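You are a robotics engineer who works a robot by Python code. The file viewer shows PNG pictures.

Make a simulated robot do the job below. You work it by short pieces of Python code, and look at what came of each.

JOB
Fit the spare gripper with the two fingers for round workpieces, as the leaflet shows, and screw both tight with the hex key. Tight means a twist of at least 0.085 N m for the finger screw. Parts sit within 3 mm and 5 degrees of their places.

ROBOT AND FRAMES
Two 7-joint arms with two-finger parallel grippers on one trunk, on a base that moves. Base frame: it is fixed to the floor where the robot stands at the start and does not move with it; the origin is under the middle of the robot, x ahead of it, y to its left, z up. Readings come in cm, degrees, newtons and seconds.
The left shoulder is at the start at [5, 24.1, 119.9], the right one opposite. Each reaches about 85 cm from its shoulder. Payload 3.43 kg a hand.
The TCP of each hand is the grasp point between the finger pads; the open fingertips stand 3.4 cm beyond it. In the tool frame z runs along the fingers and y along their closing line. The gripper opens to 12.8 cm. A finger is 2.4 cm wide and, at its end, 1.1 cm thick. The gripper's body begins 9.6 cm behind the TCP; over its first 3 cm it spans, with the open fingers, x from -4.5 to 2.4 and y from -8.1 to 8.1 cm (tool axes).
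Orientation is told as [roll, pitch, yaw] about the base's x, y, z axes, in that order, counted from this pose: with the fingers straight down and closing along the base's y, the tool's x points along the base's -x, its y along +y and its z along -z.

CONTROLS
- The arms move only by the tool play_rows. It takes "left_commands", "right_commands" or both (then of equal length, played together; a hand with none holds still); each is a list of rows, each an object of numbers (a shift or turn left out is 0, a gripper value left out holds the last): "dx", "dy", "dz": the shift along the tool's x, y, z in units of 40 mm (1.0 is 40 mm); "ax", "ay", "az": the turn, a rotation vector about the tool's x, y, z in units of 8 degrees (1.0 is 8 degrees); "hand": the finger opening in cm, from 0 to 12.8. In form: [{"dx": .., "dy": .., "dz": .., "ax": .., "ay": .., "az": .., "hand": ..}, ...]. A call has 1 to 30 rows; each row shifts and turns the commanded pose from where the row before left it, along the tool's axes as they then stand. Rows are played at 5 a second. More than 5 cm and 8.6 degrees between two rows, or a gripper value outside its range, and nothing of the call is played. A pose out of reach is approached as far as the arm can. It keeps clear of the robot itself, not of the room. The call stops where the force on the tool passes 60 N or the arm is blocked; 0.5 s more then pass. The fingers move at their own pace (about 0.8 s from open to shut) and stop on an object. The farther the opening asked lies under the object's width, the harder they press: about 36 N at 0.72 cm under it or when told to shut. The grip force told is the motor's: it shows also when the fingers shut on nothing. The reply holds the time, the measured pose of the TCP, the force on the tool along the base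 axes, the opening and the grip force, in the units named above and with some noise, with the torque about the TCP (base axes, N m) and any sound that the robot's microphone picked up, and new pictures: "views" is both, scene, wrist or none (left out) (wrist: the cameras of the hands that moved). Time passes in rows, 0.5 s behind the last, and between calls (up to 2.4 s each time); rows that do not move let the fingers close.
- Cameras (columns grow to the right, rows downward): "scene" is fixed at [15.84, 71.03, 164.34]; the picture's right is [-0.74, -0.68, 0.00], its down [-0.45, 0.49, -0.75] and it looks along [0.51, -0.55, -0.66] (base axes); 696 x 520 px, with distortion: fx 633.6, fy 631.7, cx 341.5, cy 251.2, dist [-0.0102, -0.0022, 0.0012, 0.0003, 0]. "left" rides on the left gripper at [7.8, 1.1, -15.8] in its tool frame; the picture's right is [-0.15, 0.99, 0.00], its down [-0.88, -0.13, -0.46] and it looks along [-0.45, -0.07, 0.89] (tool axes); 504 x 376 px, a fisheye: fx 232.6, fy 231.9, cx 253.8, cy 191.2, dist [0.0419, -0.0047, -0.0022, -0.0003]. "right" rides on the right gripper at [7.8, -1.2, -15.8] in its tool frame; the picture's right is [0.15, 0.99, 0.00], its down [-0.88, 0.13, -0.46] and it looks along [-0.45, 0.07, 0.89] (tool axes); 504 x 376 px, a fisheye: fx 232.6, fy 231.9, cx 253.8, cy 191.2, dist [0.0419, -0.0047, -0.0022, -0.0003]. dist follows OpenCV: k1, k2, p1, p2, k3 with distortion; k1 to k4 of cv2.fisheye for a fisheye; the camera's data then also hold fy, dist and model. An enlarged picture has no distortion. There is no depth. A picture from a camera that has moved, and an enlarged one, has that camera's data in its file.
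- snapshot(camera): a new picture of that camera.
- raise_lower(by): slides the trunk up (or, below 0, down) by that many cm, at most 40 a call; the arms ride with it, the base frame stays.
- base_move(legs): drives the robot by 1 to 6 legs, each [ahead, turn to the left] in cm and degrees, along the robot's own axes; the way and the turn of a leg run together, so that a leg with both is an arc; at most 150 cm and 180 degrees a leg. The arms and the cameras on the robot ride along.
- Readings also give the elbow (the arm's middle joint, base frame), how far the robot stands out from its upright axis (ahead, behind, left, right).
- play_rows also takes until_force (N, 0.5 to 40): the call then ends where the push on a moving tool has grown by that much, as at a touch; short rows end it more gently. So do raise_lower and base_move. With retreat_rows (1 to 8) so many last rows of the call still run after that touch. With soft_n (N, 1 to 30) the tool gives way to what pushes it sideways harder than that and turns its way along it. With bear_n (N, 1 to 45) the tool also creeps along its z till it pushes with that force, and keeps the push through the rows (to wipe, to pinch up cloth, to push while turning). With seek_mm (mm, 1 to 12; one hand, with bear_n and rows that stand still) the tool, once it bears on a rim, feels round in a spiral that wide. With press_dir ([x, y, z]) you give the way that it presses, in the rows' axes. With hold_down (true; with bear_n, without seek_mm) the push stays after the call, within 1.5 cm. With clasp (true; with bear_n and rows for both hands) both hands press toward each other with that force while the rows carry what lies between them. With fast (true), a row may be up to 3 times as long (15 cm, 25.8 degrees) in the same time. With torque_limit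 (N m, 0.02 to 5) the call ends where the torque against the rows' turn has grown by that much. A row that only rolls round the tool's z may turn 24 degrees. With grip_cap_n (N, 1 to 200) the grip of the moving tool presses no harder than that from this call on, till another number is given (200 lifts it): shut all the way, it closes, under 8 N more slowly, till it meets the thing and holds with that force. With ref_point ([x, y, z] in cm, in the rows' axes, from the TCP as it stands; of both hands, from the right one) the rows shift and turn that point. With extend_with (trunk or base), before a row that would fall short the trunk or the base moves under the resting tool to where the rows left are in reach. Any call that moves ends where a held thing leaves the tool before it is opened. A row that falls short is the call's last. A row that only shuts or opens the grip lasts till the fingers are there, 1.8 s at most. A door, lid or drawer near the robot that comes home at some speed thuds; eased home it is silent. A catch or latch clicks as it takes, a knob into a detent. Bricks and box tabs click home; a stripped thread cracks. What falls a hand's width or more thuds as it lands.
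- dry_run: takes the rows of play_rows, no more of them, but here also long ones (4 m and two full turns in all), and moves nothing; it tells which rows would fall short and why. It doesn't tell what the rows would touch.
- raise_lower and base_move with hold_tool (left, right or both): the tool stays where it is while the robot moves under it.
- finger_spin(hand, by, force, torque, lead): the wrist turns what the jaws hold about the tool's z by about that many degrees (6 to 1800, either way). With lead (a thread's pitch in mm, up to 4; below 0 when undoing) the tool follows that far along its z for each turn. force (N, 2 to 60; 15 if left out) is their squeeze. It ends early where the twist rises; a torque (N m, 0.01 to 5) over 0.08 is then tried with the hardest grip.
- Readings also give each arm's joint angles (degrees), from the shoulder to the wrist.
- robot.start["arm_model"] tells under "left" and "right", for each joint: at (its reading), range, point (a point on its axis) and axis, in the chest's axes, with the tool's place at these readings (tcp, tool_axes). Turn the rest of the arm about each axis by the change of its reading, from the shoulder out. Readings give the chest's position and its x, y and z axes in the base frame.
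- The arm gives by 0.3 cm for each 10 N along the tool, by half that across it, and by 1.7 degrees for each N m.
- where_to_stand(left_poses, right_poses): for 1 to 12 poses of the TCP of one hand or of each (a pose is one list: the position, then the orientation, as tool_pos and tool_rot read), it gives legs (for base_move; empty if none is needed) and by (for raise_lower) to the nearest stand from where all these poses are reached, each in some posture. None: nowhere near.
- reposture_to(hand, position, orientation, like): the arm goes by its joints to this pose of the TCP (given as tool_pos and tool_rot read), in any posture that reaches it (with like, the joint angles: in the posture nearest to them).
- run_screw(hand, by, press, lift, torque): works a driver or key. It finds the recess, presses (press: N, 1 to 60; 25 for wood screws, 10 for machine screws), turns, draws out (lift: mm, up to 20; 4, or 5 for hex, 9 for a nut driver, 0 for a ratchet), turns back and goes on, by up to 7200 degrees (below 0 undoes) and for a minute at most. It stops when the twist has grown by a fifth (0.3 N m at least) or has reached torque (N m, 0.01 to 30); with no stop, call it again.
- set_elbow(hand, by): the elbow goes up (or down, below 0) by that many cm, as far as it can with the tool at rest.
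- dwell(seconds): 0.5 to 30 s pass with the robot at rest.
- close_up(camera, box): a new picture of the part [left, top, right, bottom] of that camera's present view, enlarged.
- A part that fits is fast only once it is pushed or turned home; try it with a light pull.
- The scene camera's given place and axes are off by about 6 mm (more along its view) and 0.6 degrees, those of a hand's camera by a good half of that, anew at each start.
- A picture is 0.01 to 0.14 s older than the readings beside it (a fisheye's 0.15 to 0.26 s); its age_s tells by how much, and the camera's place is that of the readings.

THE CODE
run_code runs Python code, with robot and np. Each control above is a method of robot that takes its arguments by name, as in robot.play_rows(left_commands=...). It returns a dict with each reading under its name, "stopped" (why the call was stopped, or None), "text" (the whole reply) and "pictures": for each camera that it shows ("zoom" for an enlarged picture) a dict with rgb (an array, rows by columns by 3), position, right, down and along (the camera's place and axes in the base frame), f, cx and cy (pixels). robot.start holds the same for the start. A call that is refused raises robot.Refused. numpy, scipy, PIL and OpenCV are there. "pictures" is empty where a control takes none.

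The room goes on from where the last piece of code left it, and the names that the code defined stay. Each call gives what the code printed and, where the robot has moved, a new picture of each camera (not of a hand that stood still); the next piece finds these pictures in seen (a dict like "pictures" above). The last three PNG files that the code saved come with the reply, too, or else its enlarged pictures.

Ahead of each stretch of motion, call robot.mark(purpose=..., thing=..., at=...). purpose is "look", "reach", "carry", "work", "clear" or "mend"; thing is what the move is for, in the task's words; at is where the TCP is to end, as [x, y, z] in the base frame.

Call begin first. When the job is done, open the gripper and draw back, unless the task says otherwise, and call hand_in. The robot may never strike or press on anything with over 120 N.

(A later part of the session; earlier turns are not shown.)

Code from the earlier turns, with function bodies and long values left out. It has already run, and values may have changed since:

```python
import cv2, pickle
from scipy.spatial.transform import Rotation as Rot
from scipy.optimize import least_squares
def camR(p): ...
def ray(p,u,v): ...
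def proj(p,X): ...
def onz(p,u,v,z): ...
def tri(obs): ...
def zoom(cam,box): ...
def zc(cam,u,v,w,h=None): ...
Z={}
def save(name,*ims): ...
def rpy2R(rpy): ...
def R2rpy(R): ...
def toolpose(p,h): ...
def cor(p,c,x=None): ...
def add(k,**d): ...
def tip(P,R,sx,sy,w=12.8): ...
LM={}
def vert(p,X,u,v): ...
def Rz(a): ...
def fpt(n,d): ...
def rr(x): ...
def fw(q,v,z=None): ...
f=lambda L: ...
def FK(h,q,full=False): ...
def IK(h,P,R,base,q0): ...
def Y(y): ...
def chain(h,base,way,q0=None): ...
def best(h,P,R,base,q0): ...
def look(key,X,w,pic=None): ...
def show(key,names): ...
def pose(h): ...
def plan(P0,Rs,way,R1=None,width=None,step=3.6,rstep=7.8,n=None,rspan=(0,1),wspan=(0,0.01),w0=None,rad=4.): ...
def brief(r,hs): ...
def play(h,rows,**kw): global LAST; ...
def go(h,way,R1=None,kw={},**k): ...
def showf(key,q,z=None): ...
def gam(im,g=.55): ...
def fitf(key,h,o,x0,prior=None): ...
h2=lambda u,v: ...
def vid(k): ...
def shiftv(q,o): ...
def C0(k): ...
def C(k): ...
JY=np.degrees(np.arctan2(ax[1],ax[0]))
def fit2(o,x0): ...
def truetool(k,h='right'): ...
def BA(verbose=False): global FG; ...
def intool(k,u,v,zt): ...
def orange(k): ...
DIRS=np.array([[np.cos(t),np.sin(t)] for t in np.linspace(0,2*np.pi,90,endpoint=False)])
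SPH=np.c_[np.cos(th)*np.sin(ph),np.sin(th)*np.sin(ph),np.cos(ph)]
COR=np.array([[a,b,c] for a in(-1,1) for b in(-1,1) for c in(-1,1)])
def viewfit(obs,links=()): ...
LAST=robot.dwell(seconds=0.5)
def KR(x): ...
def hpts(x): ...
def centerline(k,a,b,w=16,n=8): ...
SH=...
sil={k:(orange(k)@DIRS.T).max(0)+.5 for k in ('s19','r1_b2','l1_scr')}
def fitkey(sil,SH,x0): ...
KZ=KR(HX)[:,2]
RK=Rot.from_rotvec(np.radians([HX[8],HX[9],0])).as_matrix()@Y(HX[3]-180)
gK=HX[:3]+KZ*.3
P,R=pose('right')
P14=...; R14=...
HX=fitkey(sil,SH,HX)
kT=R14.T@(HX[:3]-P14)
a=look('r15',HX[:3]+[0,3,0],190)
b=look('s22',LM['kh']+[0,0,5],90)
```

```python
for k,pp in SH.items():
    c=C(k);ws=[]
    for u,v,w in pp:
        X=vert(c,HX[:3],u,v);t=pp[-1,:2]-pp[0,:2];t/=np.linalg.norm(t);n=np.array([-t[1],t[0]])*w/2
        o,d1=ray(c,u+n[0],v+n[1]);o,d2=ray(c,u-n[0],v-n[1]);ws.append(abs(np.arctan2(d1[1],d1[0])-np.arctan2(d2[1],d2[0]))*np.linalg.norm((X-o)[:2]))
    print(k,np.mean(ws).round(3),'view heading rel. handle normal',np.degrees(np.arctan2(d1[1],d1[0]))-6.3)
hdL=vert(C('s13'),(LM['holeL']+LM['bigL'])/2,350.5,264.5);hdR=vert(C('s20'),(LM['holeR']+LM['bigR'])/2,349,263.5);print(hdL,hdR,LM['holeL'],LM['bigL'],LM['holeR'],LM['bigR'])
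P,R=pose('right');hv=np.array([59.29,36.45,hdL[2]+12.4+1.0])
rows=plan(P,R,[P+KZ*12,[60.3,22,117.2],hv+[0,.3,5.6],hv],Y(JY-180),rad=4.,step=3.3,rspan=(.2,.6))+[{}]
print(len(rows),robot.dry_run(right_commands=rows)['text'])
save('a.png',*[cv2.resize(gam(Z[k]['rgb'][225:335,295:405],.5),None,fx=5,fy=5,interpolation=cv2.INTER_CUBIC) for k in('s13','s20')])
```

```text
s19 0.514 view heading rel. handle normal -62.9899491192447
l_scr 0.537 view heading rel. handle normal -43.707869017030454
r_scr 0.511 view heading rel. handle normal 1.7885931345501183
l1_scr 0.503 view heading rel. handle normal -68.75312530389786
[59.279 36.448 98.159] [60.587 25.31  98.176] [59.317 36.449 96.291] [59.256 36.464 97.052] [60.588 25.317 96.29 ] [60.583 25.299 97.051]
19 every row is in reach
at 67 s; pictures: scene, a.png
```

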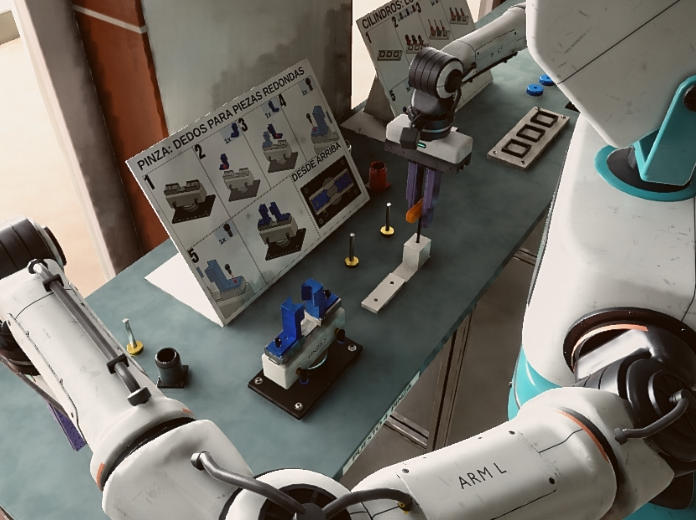

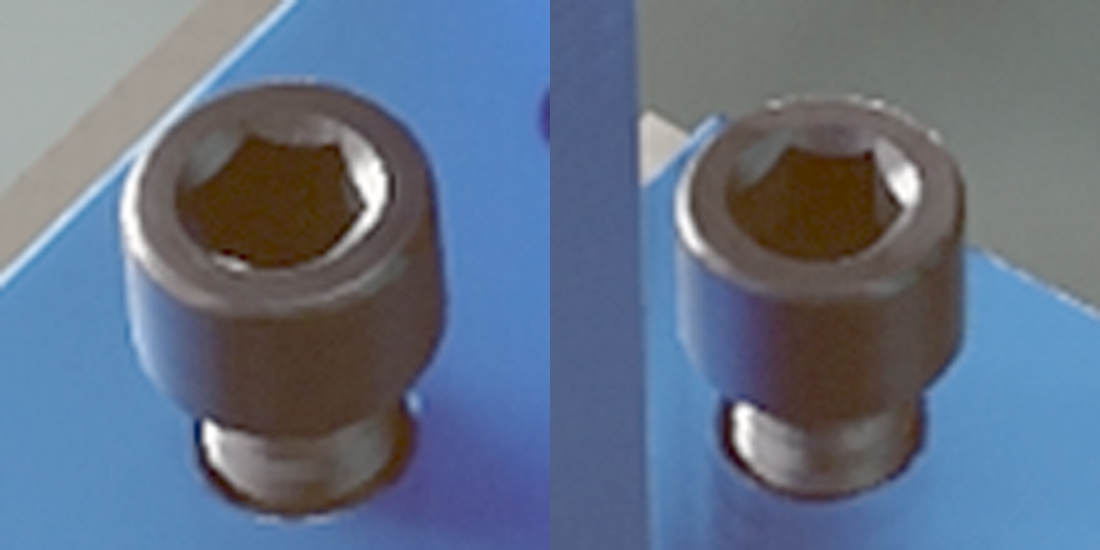

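```python
def vhead(k,pts,z):
    X=[onz(C(k),295+(u-2)/5,225+(v-2)/5,z) for u,v in pts];return [(np.degrees(np.arctan2(*(b-a)[1::-1]))%60).round(1) for a,b in zip(X,X[1:]+X[:1])]
print(vhead('s13',[(183,192),(247,138),(335,147),(365,208)],98.1),vhead('s20',[(178,198),(235,150),(323,153),(352,208)],98.1))
YK=-54.
robot.mark(purpose='carry',thing='hex key',at=hv.tolist())
play('right',plan(P,R,[P+KZ*12,[60.3,22,117.2],hv+[0,.3,5.6],hv],Y(YK),rad=4.,step=3.3,rspan=(.2,.7))+[{},{}])
b=look('s23',hdL+[0,0,1],60);save('a.png',gam(b,.7))
b=look('s23b',hdL+[0,0,7],130);save('b.png',gam(b,.7))
a=look('r16',hdL,130);save('c.png',cv2.resize(gam(a,.6),None,fx=2,fy=2,interpolation=cv2.INTER_CUBIC));show('r16',['boltNL','boltFL','boltNR','Abl','Abr'])
```

```text
[np.float64(32.5), np.float64(35.1), np.float64(37.0), np.float64(36.1)] [np.float64(32.7), np.float64(39.8), np.float64(34.0), np.float64(38.0)]
t 70.8 stopped None
   right_tool_pos: [59.09, 36.44, 111.5]
   right_tool_rot: [-0.1, 0.1, -54.1]
   right_contact_force: [0.1, 0.5, -0.1]
   right_mean force: [0.31, -0.33, -0.05]
   right_wrist_torque: [0.02, -0.05, 0.01]
   right_width: 1.47
   right_grasp_force: 36.1
   right_joint angles: [112.0, -10.1, -91.5, 60.4, -68.2, 96.0, -33.8]
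   right_elbow: [58.5, 6.74, 131.13]
   right joints allow a turn about the tool's z of: [190.0, -140.0]
   pose [ 59.217  36.434 111.49 ] [ -0.092   0.058 -54.092]
r16 {'boltNL': [201.1, 146.4], 'boltFL': [326.7, 246.1], 'boltNR': [53.8, 358.1], 'Abl': [235.9, 378.2], 'Abr': [178.3, 338.4]}
at 71 s; pictures: scene, right, a.png, b.png, c.png
```

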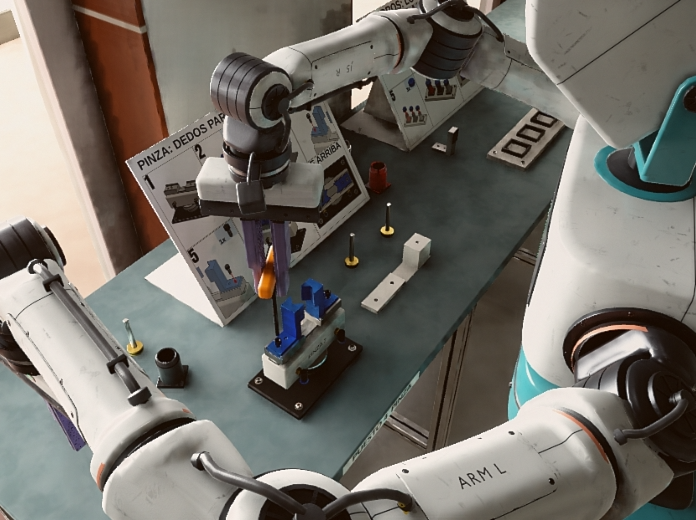

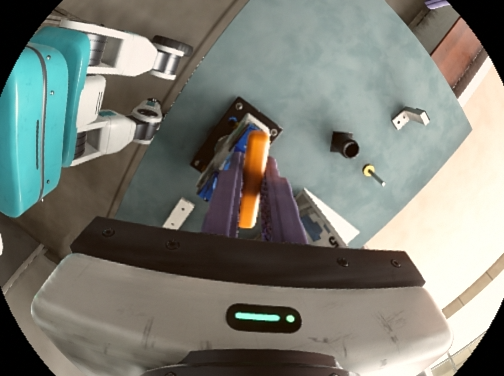

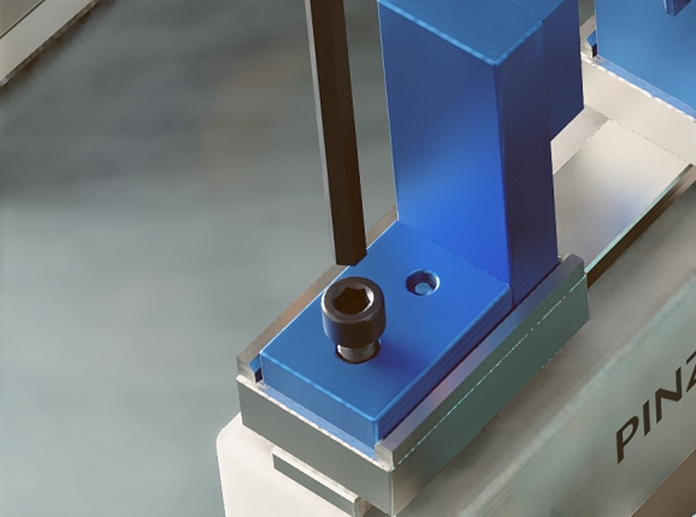

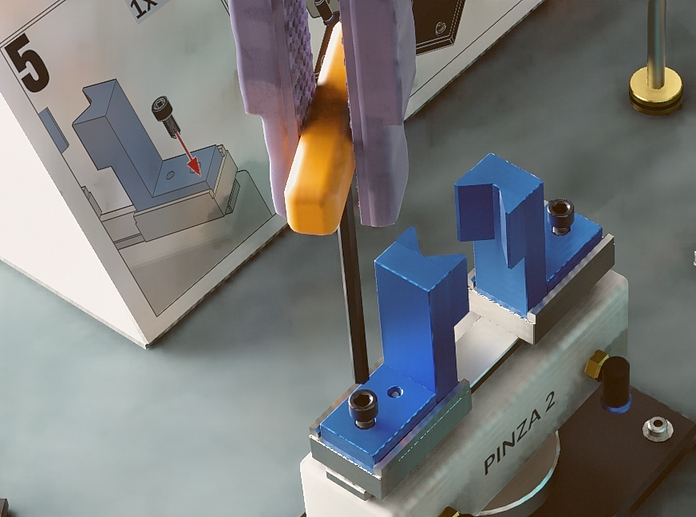

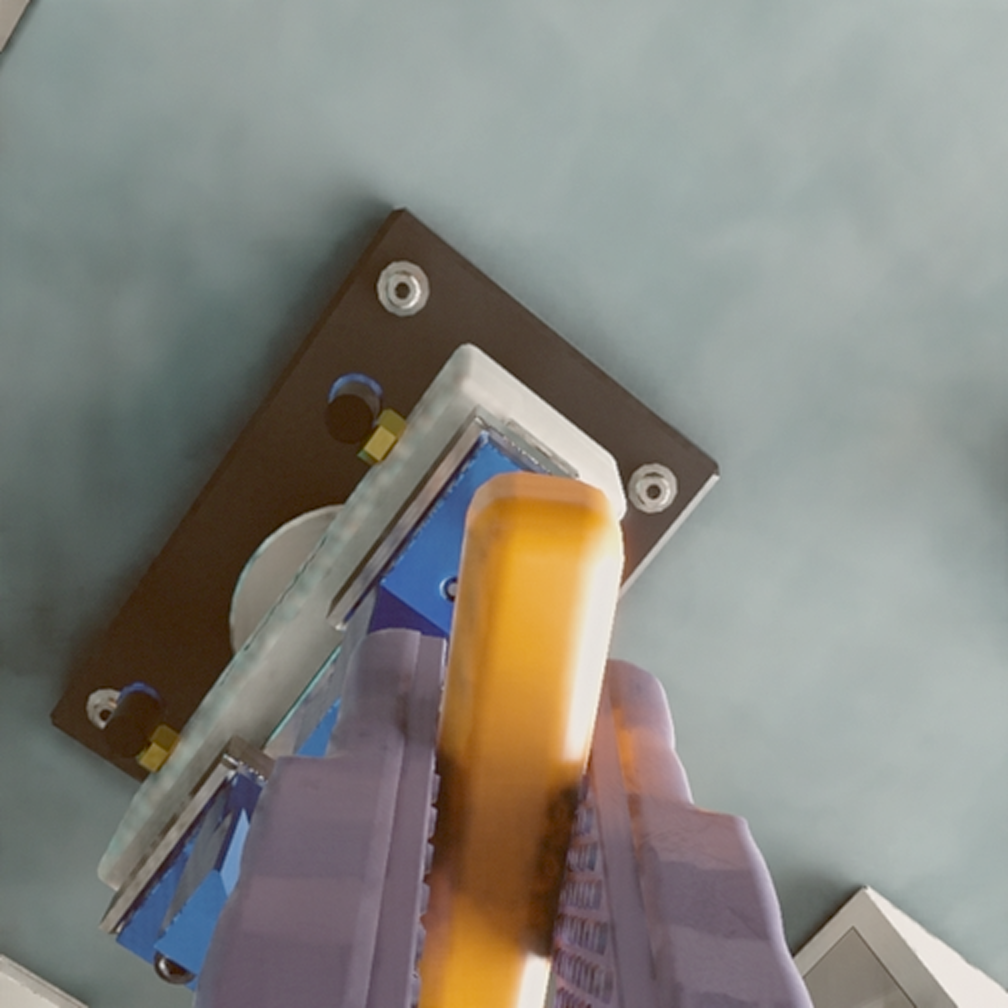

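```python
P16,R16=viewfit([('r16','boltNL',h2(402,290)),('r16','boltFL',h2(654,491)),('r16','boltNR',h2(106,713))],[('s23b',362,222,1,-1,1.47)])
print(P16,R2rpy(R16))
tipw=vert(C('s23'),P16+R16[:,2]*12.3,350,254);print('tip',tipw,'in tool',R16.T@(tipw-P16),'head',hdL,vert(C('s23'),hdL,353,300))
P15,R15=viewfit([('r15','pNR',(211,150)),('r15','pFR',(274,159))],[('s22',351,292,1,-1,1.48)])
for u,v in ((335,378),(347,255)):
    X=vert(C('s22'),P15+R15[:,2]*(8 if v>300 else 2),u,v);print('shaft in tool at grasp',R15.T@(X-P15))
print('hole in tool',R15.T@(LM['kh']-P15),P15)
```

```text
view r16 [ 0.061 -0.016  0.067 -0.007  0.001  0.014] [-0.2  0.1 -0.7 -0.6  0.6  0.3  0.5  0.5]
[ 59.278  36.418 111.558] [ -0.097   0.053 -54.078]
tip [59.258 36.418 99.252] in tool [ 0.001  0.004 12.306] head [59.279 36.448 98.159] [59.274 36.441 98.155]
view r15 [-0.089  0.02   0.178 -0.005  0.032  0.007] [-0.3 -0.6 -1.7  0.2  1.2  1. ]
shaft in tool at grasp [ 0.001 -0.002  7.915]
shaft in tool at grasp [-0.012  0.046  3.169]
hole in tool [ 0.005 -0.002  8.182] [62.584  0.287 98.781]
at 71 s; pictures: none, as the robot has not moved
```

```python
P,R=pose('right')
robot.mark(purpose='work',thing='first finger screw',at=[59.28,36.45,109.6])
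play('right',plan(P,R,[P+[.02,.03,-.55]],n=1))
LAST=robot.run_screw(hand='right',by=2700,press=10,lift=5,torque=0.15);brief(LAST,['right'])
P,R=pose('right');print(P,R2rpy(R),P+R[:,2]*12.3)
b=look('s24',hdL+[0,0,1],60);save('a.png',gam(b,.7))
```

```text
t 71.4 stopped None
   right_tool_pos: [59.08, 36.43, 110.91]
   right_tool_rot: [-0.1, 0.1, -54.1]
   right_contact_force: [0.3, 0.1, 0.7]
   right_wrist_torque: [0.02, 0.01, 0.01]
   right_width: 1.48
   right_grasp_force: 35.5
   right_joint angles: [111.6, -9.9, -91.8, 61.0, -68.5, 95.4, -33.6]
   right_elbow: [58.28, 6.51, 131.12]
   right joints allow a turn about the tool's z of: [200.0, -140.0]
   pose [ 59.166  36.447 110.982] [ -0.133   0.113 -54.123]
t 127.1 stopped None
   right_tool_pos: [59.09, 36.38, 110.59]
   right_tool_rot: [0.0, 1.0, 129.9]
   right_contact_force: [0.7, 0.6, -0.9]
   right_wrist_torque: [-0.02, 0.04, 0.0]
   right_width: 1.5
   right_grasp_force: 35.5
   right_joint angles: [116.2, -11.0, -99.4, 60.8, -61.3, 91.3, 140.7]
   right_elbow: [57.33, 6.75, 132.88]
   turned: 441.0
[ 59.002  36.594 110.638] [  0.019   0.917 129.822] [59.124 36.44  98.339]
at 127 s; pictures: scene, right, a.png
```

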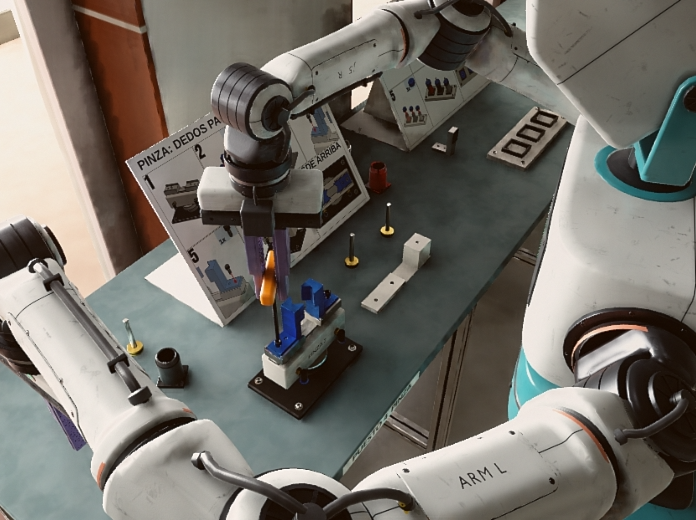

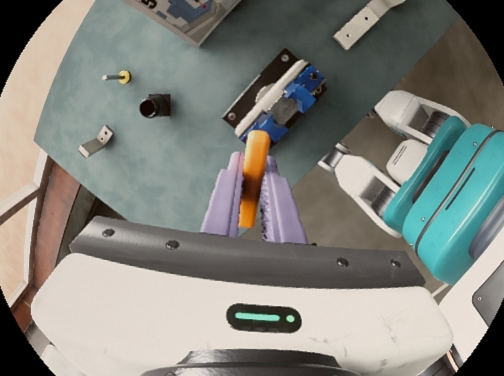

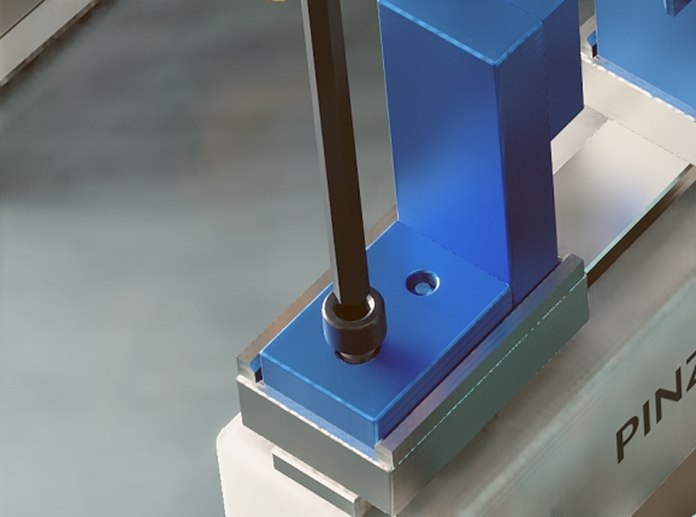

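```python
def upright(shift=(0,0,0)):
    P,R=pose('right');T=P+R[:,2]*12.3;R1=Y(R2rpy(R)[2])
    play('right',plan(P,R,[T-R1[:,2]*12.3+shift],R1,n=2))
upright()
LAST=robot.run_screw(hand='right',by=2700,press=10,lift=5,torque=0.15);brief(LAST,['right'])
P,R=pose('right');print(P,R2rpy(R),P+R[:,2]*12.3)
b=look('s25',hdL+[0,0,1],60);save('a.png',gam(b,.7))
def heads(*ks): save('b.png',*[cv2.resize(gam(Z[k]['rgb'][255:385,305:405],.5),None,fx=4,fy=4,interpolation=cv2.INTER_CUBIC) for k in ks])
heads('s23','s24','s25')
```

```text
t 127.8 stopped None
   right_tool_pos: [59.31, 36.25, 110.58]
   right_tool_rot: [0.0, 0.1, 130.1]
   right_contact_force: [-0.5, 0.9, -0.8]
   right_wrist_torque: [0.04, 0.02, 0.0]
   right_width: 1.5
   right_grasp_force: 35.5
   right_joint angles: [113.9, -9.6, -96.0, 61.8, -64.6, 92.6, 141.4]
   right_elbow: [58.23, 6.22, 132.03]
   right joints allow a turn about the tool's z of: [30.0, -310.0]
   pose [ 59.289  36.316 110.58 ] [  0.038   0.008 129.902]
t 176.5 stopped None
   right_tool_pos: [59.29, 36.43, 110.37]
   right_tool_rot: [0.2, 0.3, 129.9]
   right_contact_force: [-0.4, 0.7, -1.1]
   right_wrist_torque: [-0.01, -0.01, -0.01]
   right_width: 1.5
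   right_grasp_force: 36.1
   right_joint angles: [113.3, -9.9, -95.3, 61.5, -65.6, 93.2, 141.9]
   right_elbow: [58.28, 6.31, 131.66]
   turned: 704.0
[ 59.187  36.39  110.383] [  0.141   0.368 129.72 ] [59.215 36.309 98.083]
at 177 s; pictures: scene, a.png, b.png
```

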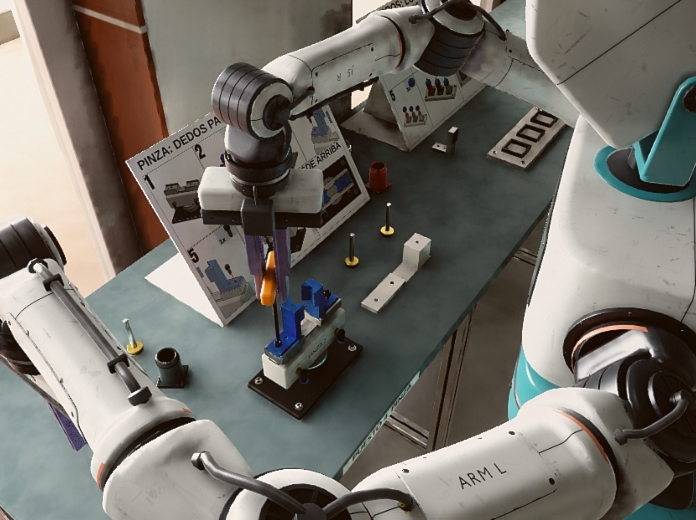

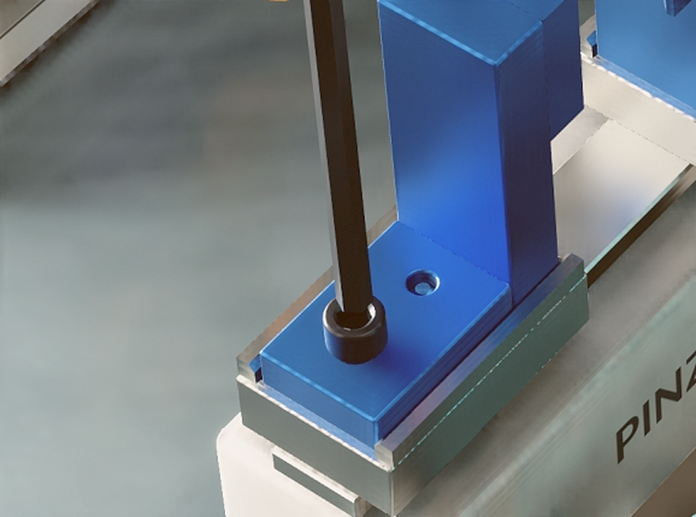

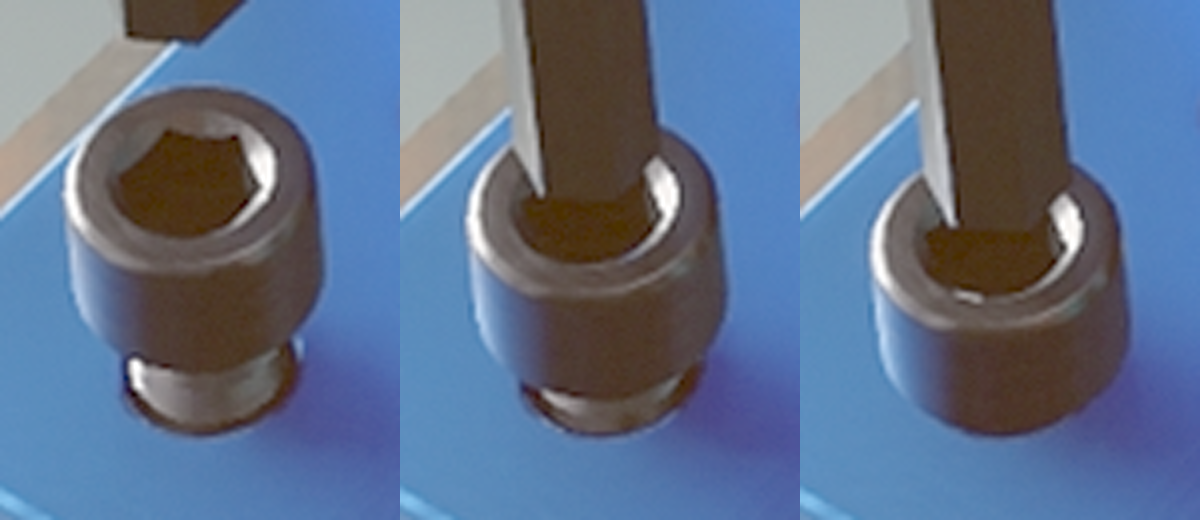

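```python
LAST=robot.run_screw(hand='right',by=1500,press=10,lift=5,torque=0.15);brief(LAST,['right'])
P,R=pose('right');print(P,R2rpy(R),P+R[:,2]*12.3)
b=look('s26',hdL+[0,0,1],60);save('a.png',gam(b,.7))
heads('s23','s25','s26')
```

```text
t 208.3 stopped the twist has grown
   right_tool_pos: [59.31, 36.46, 109.7]
   right_tool_rot: [-0.2, 1.0, -13.1]
   right_contact_force: [0.2, 0.4, 0.9]
   right_wrist_torque: [-0.05, -0.03, 0.0]
   right_width: 1.5
   right_grasp_force: 36.0
   right_joint angles: [103.8, -9.8, -82.6, 61.4, -79.2, 100.7, -73.1]
   right_elbow: [59.8, 7.01, 127.49]
   turned: 492.0
   stopped: the twist has grown
[ 59.367  36.531 109.677] [ -0.182   0.967 -13.037] [59.156 36.54  97.379]
at 208 s; pictures: scene, right, a.png, b.png
```

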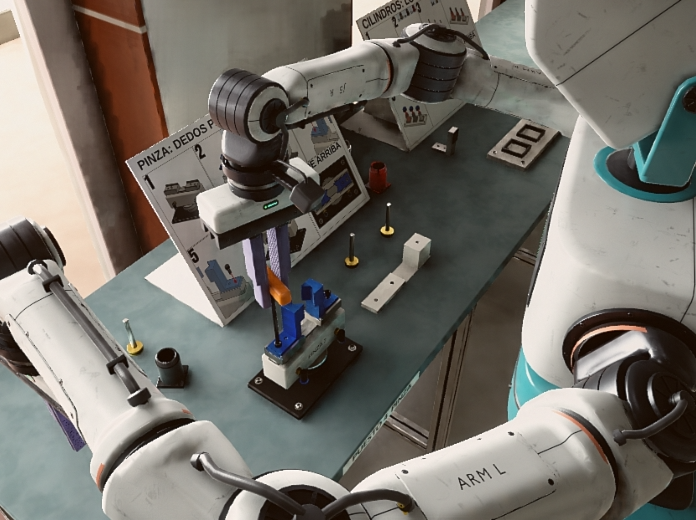

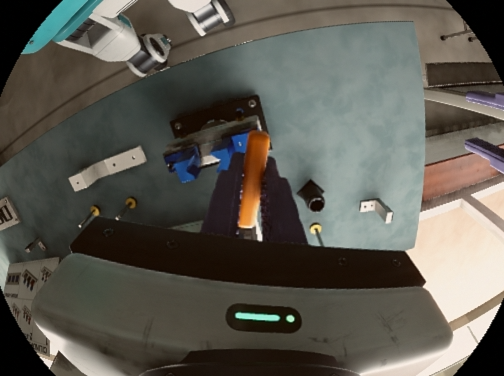

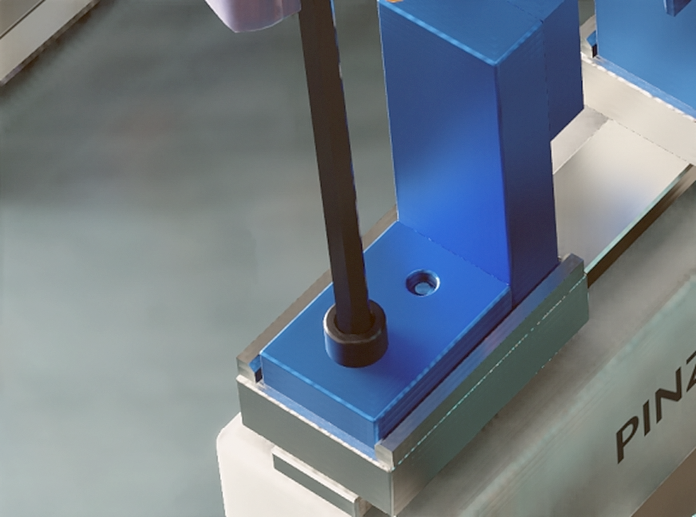

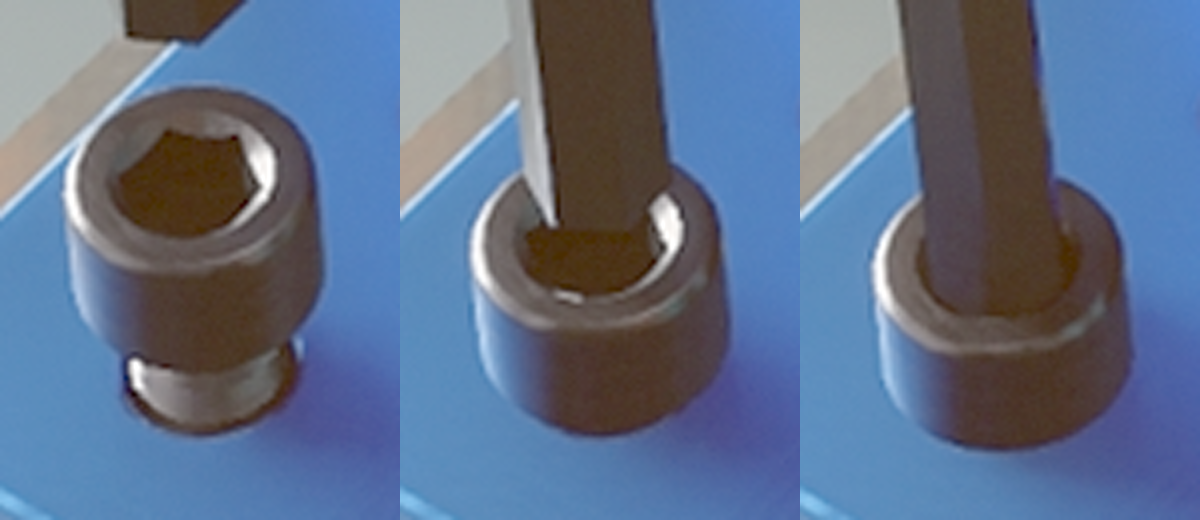

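```python
play('right',[{'az':1.2/8}]*14,torque_limit=0.14)
b=look('s27',hdL+[0,0,1],60)
heads('s26','s27')
```

```text
t 211.2 stopped stopped in row 12 (right hand): the torque grew by the amount asked; the commanded pose is now the measured one
   right_tool_pos: [59.26, 36.42, 109.69]
   right_tool_rot: [0.0, 0.8, -25.0]
   right_contact_force: [-0.3, -0.7, -0.5]
   right_wrist_torque: [-0.03, -0.03, 0.07]
   right_width: 1.5
   right_grasp_force: 35.8
   right_joint angles: [104.1, -9.4, -83.2, 62.3, -78.8, 100.0, -60.7]
   right_elbow: [60.01, 6.83, 127.43]
   right joints allow a turn about the tool's z of: [240.0, -110.0]
   stopped in row 12 (right hand): the torque grew by the amount asked; the commanded pose is now the measured one
   pose [ 59.263  36.438 109.575] [  0.043   0.785 -25.045]
at 211 s; pictures: scene, right, b.png
```

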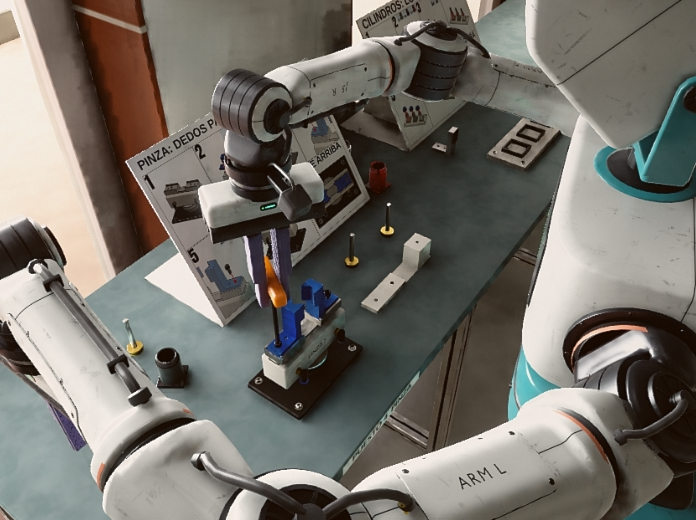

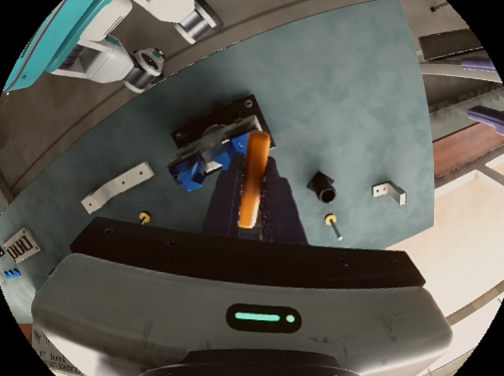

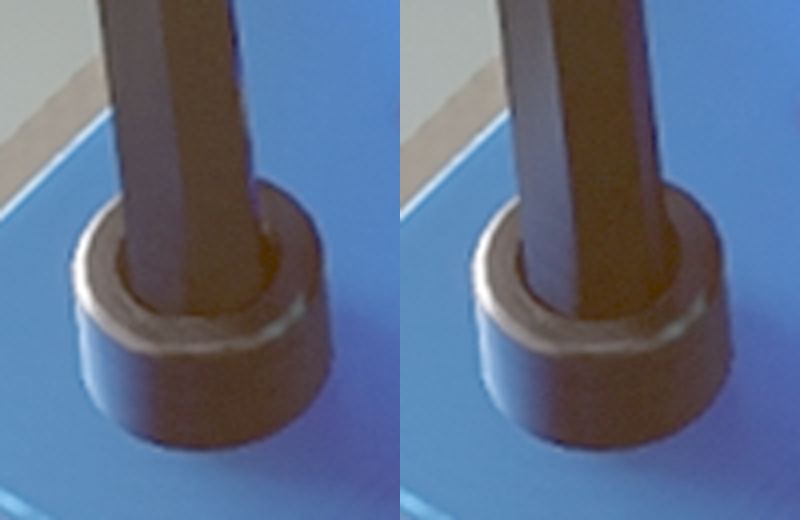

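```python
P,R=pose('right');hv=np.array([hdR[0],hdR[1],hdR[2]+12.3+.8]);y0=R2rpy(R)[2]
R1=Rz(3)@R;P1=P-R[:,2]*.9
rows=[{'az':-3/8}]+plan(P,R1,[P1],n=1)
R2=Y(y0+3);P2=P1+[0,0,1.2];rows+=plan(P1,R1,[P2],R2,n=1)
rows+=plan(P2,R2,[[P2[0],P2[1],117.3],[hv[0],hv[1],117.3],hv],np.radians([0,0,-234-(y0+3)]),rad=2.5,rstep=8.55)
print(len(rows),robot.dry_run(right_commands=rows[:30])['text'])
robot.mark(purpose='carry',thing='hex key',at=hv.tolist())
play('right',rows+[{}])
b=look('s28',hdR+[0,0,1],60);save('a.png',gam(b,.7))
b=look('s28b',hdR+[0,0,7],130);save('b.png',gam(b,.7))
a=look('r17',hdR,130);save('c.png',cv2.resize(gam(a,.6),None,fx=2,fy=2,interpolation=cv2.INTER_CUBIC));show('r17',['boltNL','boltFL','boltNR','Abl','Abr','pNL','pFL'])
```

```text
30 every row is in reach
t 217.8 stopped None
   right_tool_pos: [60.56, 25.36, 111.34]
   right_tool_rot: [0.0, 0.1, 126.0]
   right_contact_force: [0.0, -0.7, -0.6]
   right_mean force: [0.06, -0.41, -0.36]
   right_wrist_torque: [-0.01, -0.04, -0.03]
   right_width: 1.5
   right_grasp_force: 36.0
   right_joint angles: [127.2, 9.9, -108.4, 88.9, -52.9, 81.9, 145.0]
   right_elbow: [59.31, -4.53, 137.92]
   right joints allow a turn about the tool's z of: [60.0, -320.0]
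   pose [ 60.413  25.329 111.336] [  0.098  -0.026 125.856]
r17 {'boltNL': [174.5, 438.9], 'boltFL': [54.5, 359.8], 'boltNR': [328.2, 246.6], 'Abl': [77.5, 477.0], 'Abr': [133.3, 510.9], 'pNL': [431.9, 70.5], 'pFL': [378.9, 22.8]}
at 218 s; pictures: scene, right, a.png, b.png, c.png
```

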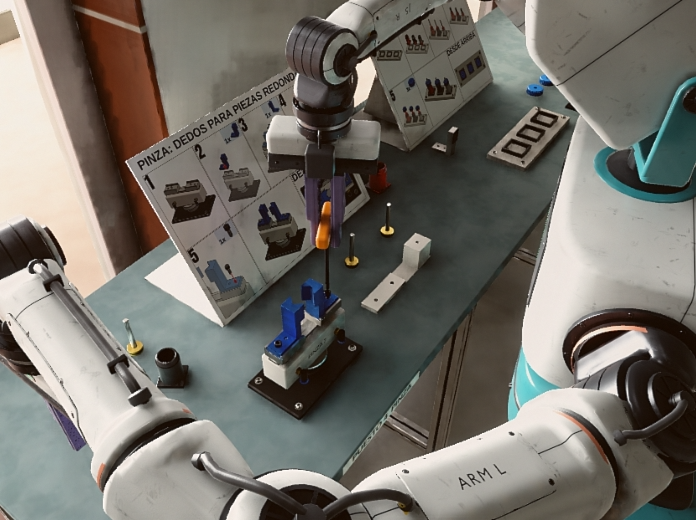

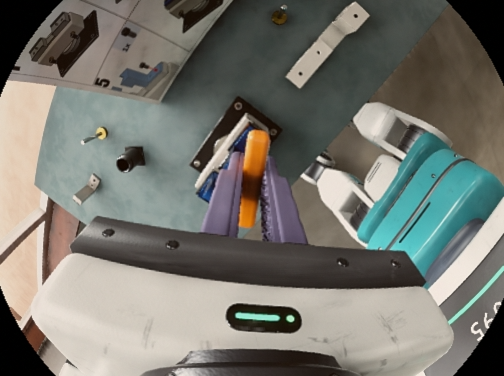

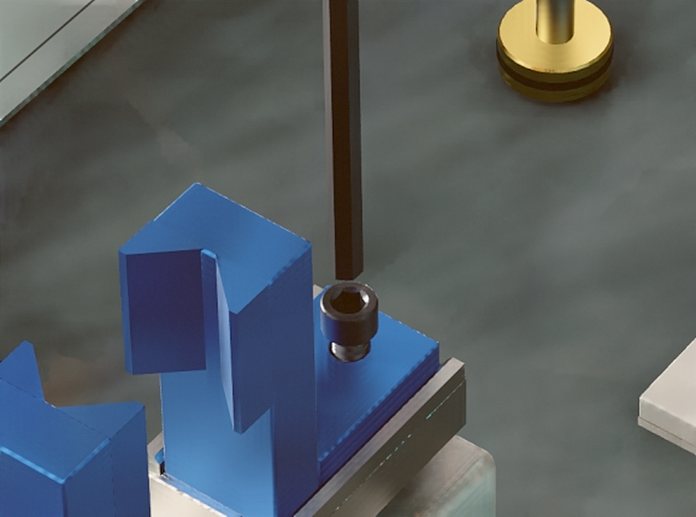

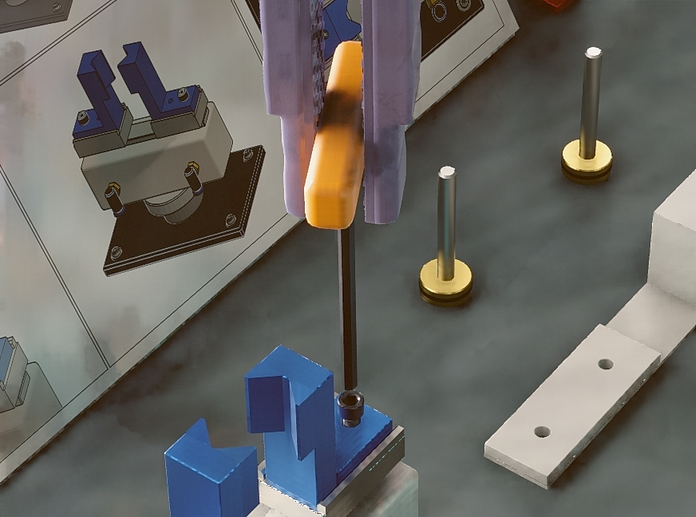

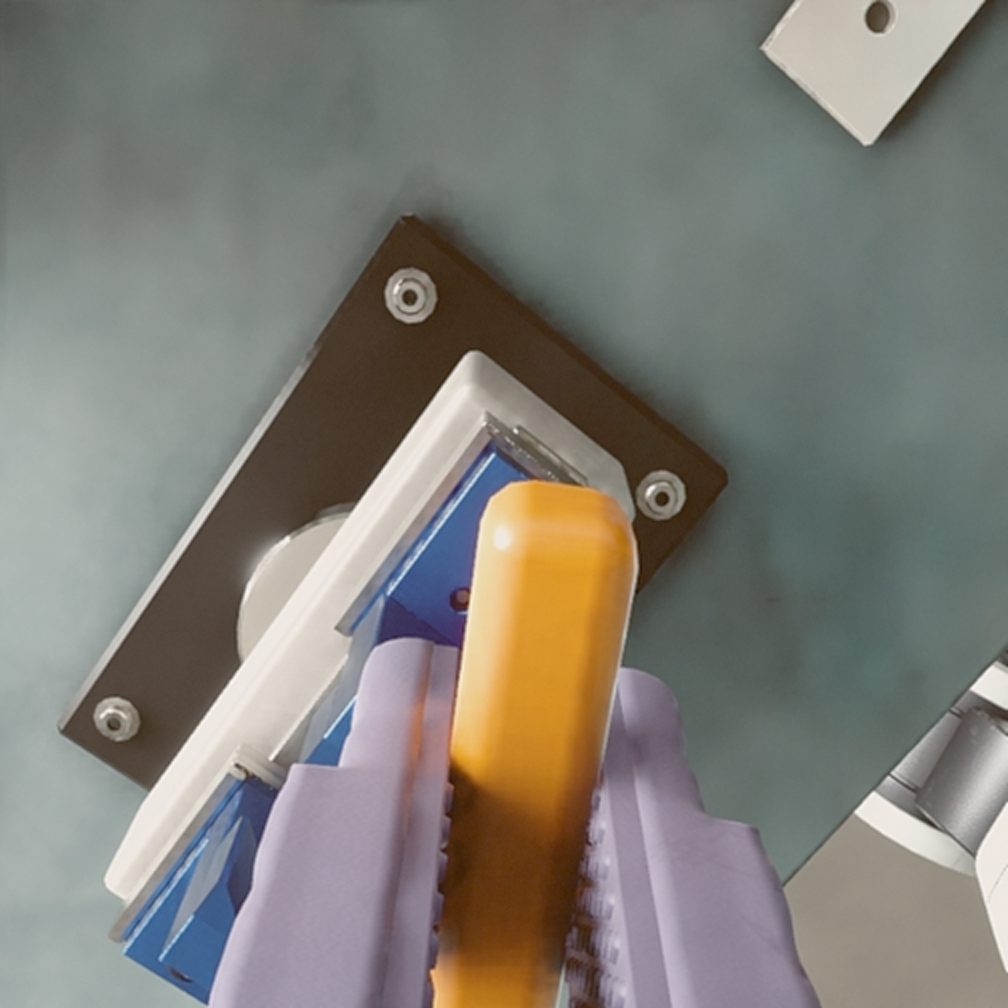

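```python
P17,R17=viewfit([('r17','boltFL',h2(115,723)),('r17','boltNR',h2(662,497)),('r17','pNL',h2(869,145)),('r17','pFL',h2(762,49))],[('s28b',366,221,-1,1,1.5)])
tipw=vert(C('s28'),P17+R17[:,2]*12.3,349,269.5);print('tip',tipw,R17.T@(tipw-P17),hdR)
assert np.linalg.norm((tipw-hdR)[:2])<.15
robot.mark(purpose='work',thing='second finger screw',at=[60.59,25.31,109.6])
LAST=robot.run_screw(hand='right',by=2700,press=10,lift=5,torque=0.15);brief(LAST,['right'])
P,R=pose('right');print(P,R2rpy(R),P+R[:,2]*12.3)
b=look('s29',hdR+[0,0,1],60);save('a.png',gam(b,.7));heads('s28','s29')
```

```text
view r17 [ 0.155  0.025  0.129 -0.     0.003 -0.021] [ 0.5 -0.7 -0.2 -0.5 -0.3  0.2  0.4  0.9  1.2  1.2]
tip [60.541 25.341 98.972] [ 0.002  0.009 12.494] [60.587 25.31  98.176]
t 279.6 stopped None
   right_tool_pos: [60.45, 25.24, 110.52]
   right_tool_rot: [-0.1, 0.7, 110.4]
   right_contact_force: [-0.1, 0.1, 0.0]
   right_wrist_torque: [0.01, 0.0, 0.01]
   right_width: 1.5
   right_grasp_force: 36.3
   right_joint angles: [125.7, 9.9, -107.6, 89.6, -54.7, 82.2, 161.8]
   right_elbow: [59.83, -4.51, 137.21]
   turned: 794.0
[ 60.567  25.241 110.736] [ -0.056   0.618 110.344] [60.624 25.121 98.436]
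at 280 s; pictures: scene, right, a.png, b.png
```

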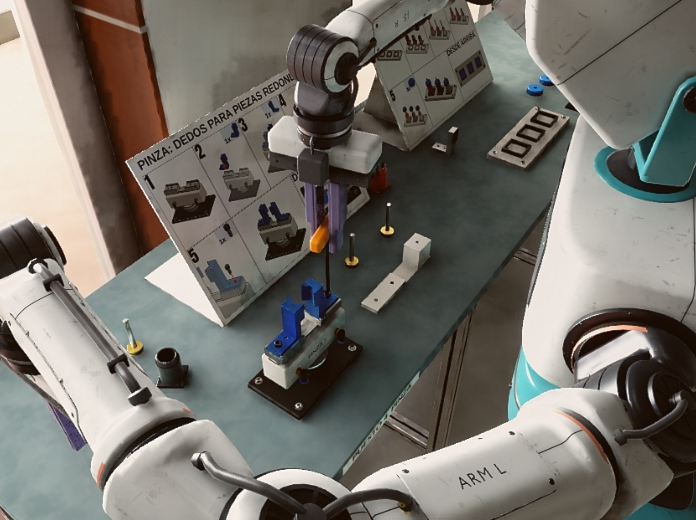

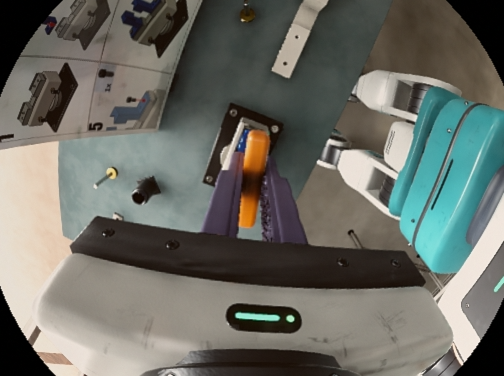

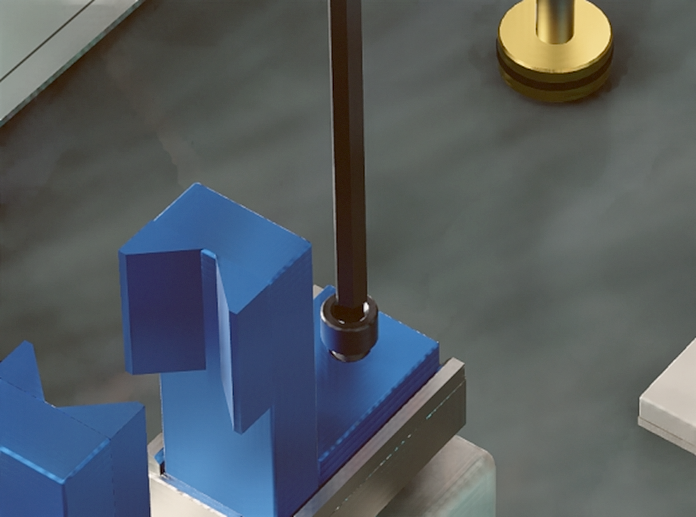

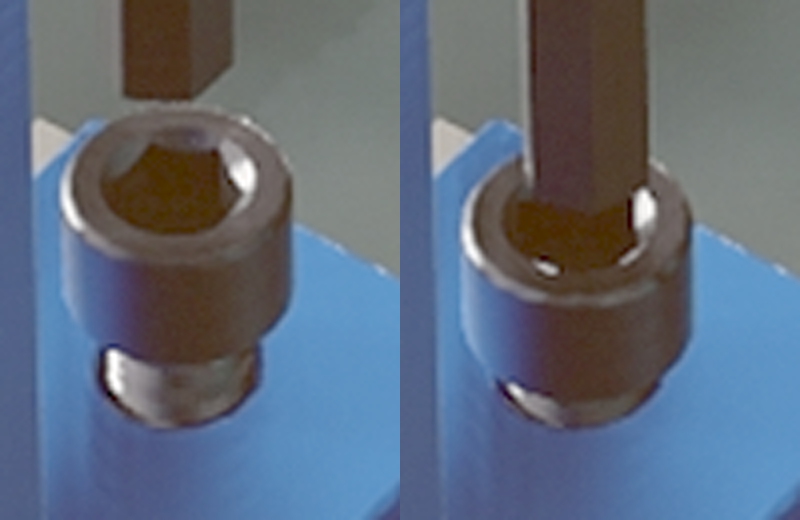

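```python
upright()
LAST=robot.run_screw(hand='right',by=1800,press=10,lift=5,torque=0.15);brief(LAST,['right'])
P,R=pose('right');print(P,R2rpy(R),P+R[:,2]*12.3)
b=look('s30',hdR+[0,0,1],60);save('a.png',gam(b,.7));heads('s28','s29','s30')
```

```text
t 280.4 stopped None
   right_tool_pos: [60.68, 25.13, 110.43]
   right_tool_rot: [0.2, 0.2, 110.3]
   right_contact_force: [-0.6, 0.5, -0.8]
   right_wrist_torque: [0.0, 0.02, 0.03]
   right_width: 1.5
   right_grasp_force: 35.9
   right_joint angles: [125.5, 10.4, -107.5, 89.7, -54.7, 82.0, 161.6]
   right_elbow: [59.85, -4.44, 137.3]
   right joints allow a turn about the tool's z of: [40.0, -340.0]
   pose [ 60.56   25.365 110.649] [  0.061   0.236 110.257]
t 334.5 stopped None
   right_tool_pos: [60.6, 25.22, 110.4]
   right_tool_rot: [0.1, 0.6, 106.7]
   right_contact_force: [0.3, 0.4, -0.2]
   right_wrist_torque: [-0.01, -0.04, 0.0]
   right_width: 1.5
   right_grasp_force: 35.8
   right_joint angles: [126.3, 9.7, -108.8, 89.7, -53.8, 81.2, 164.9]
   right_elbow: [59.78, -4.71, 137.55]
   turned: 772.0
[ 60.482  25.295 110.357] [  0.149   0.643 106.688] [60.491 25.154 98.058]
at 335 s; pictures: scene, right, a.png, b.png
```

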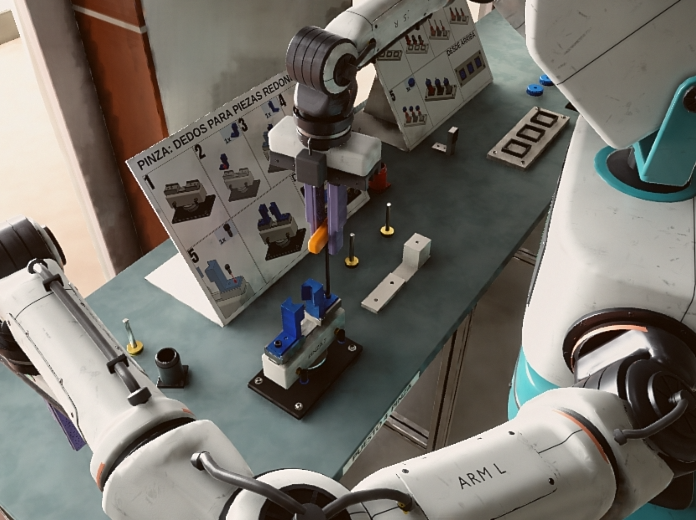

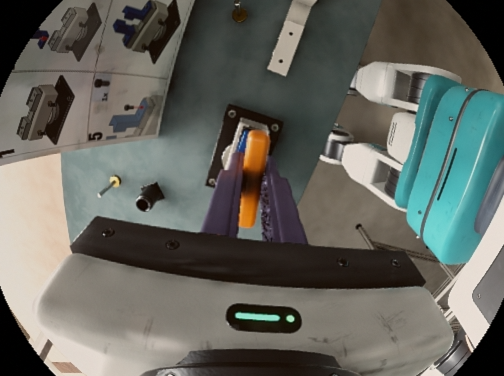

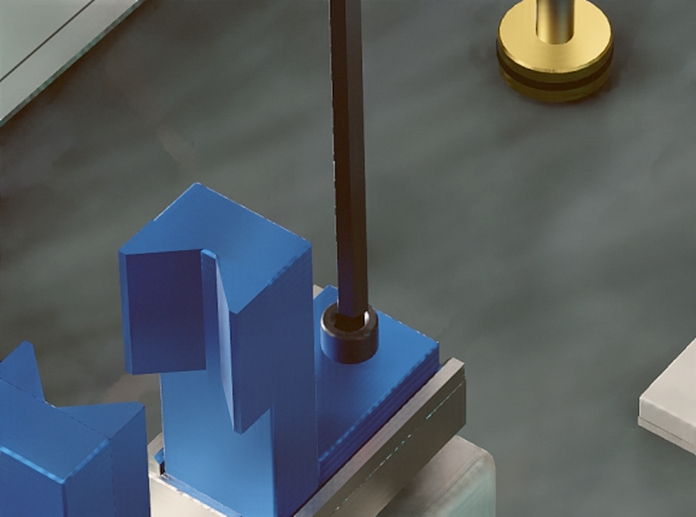

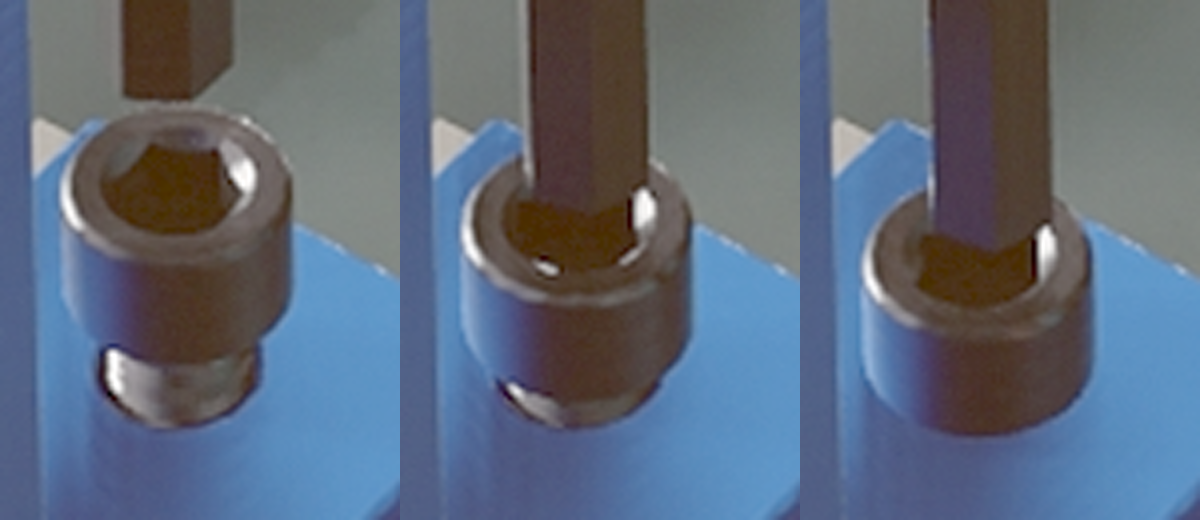

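```python
upright(np.array([.045,.04,0]))
LAST=robot.run_screw(hand='right',by=900,press=10,lift=5,torque=0.15);brief(LAST,['right'])
P,R=pose('right');print(P,R2rpy(R),P+R[:,2]*12.3)
b=look('s31',hdR+[0,0,1],60)
if LAST['stopped'] and 'twist' in LAST['stopped']:
    play('right',[{'az':1.2/8}]*16,torque_limit=0.14)
b=look('s32',hdR+[0,0,1],60);save('a.png',gam(b,.7));heads('s30','s31','s32')
```

```text
t 335.2 stopped None
   right_tool_pos: [60.63, 25.04, 110.36]
   right_tool_rot: [-0.2, -0.3, 107.1]
   right_contact_force: [0.0, -0.2, -0.7]
   right_wrist_torque: [0.02, -0.05, 0.01]
   right_width: 1.5
   right_grasp_force: 36.3
   right_joint angles: [126.3, 10.5, -108.7, 90.5, -54.2, 80.5, 164.5]
   right_elbow: [59.71, -4.88, 137.57]
   right joints allow a turn about the tool's z of: [40.0, -340.0]
   pose [ 60.562  25.083 110.455] [ -0.137  -0.202 107.155]
t 357.2 stopped the twist has grown
   right_tool_pos: [60.54, 25.23, 109.68]
   right_tool_rot: [0.2, 0.5, 108.9]
   right_contact_force: [1.1, 0.5, -0.9]
   right_wrist_torque: [0.03, -0.08, -0.01]
   right_width: 1.5
   right_grasp_force: 36.0
   right_joint angles: [123.9, 10.1, -107.1, 89.9, -56.2, 82.1, 163.8]
   right_elbow: [60.49, -4.13, 136.6]
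   turned: 216.0
   stopped: the twist has grown
[ 60.512  25.264 109.666] [  0.265   0.667 108.872] [60.505 25.11  97.367]
t 358.5 stopped stopped in row 5 (right hand): the torque grew by the amount asked; the commanded pose is now the measured one
   right_tool_pos: [60.53, 25.2, 109.68]
   right_tool_rot: [0.2, 0.5, 105.5]
   right_contact_force: [-0.5, -0.3, 0.2]
   right_wrist_torque: [0.03, 0.03, 0.04]
   right_width: 1.5
   right_grasp_force: 35.8
   right_joint angles: [124.3, 10.1, -107.6, 90.1, -55.8, 81.6, 166.9]
   right_elbow: [60.72, -4.4, 136.98]
   right joints allow a turn about the tool's z of: [40.0, -340.0]
   stopped in row 5 (right hand): the torque grew by the amount asked; the commanded pose is now the measured one
   pose [ 60.603  25.284 109.622] [  0.223   0.469 105.51 ]
at 358 s; pictures: scene, right, a.png, b.png
```

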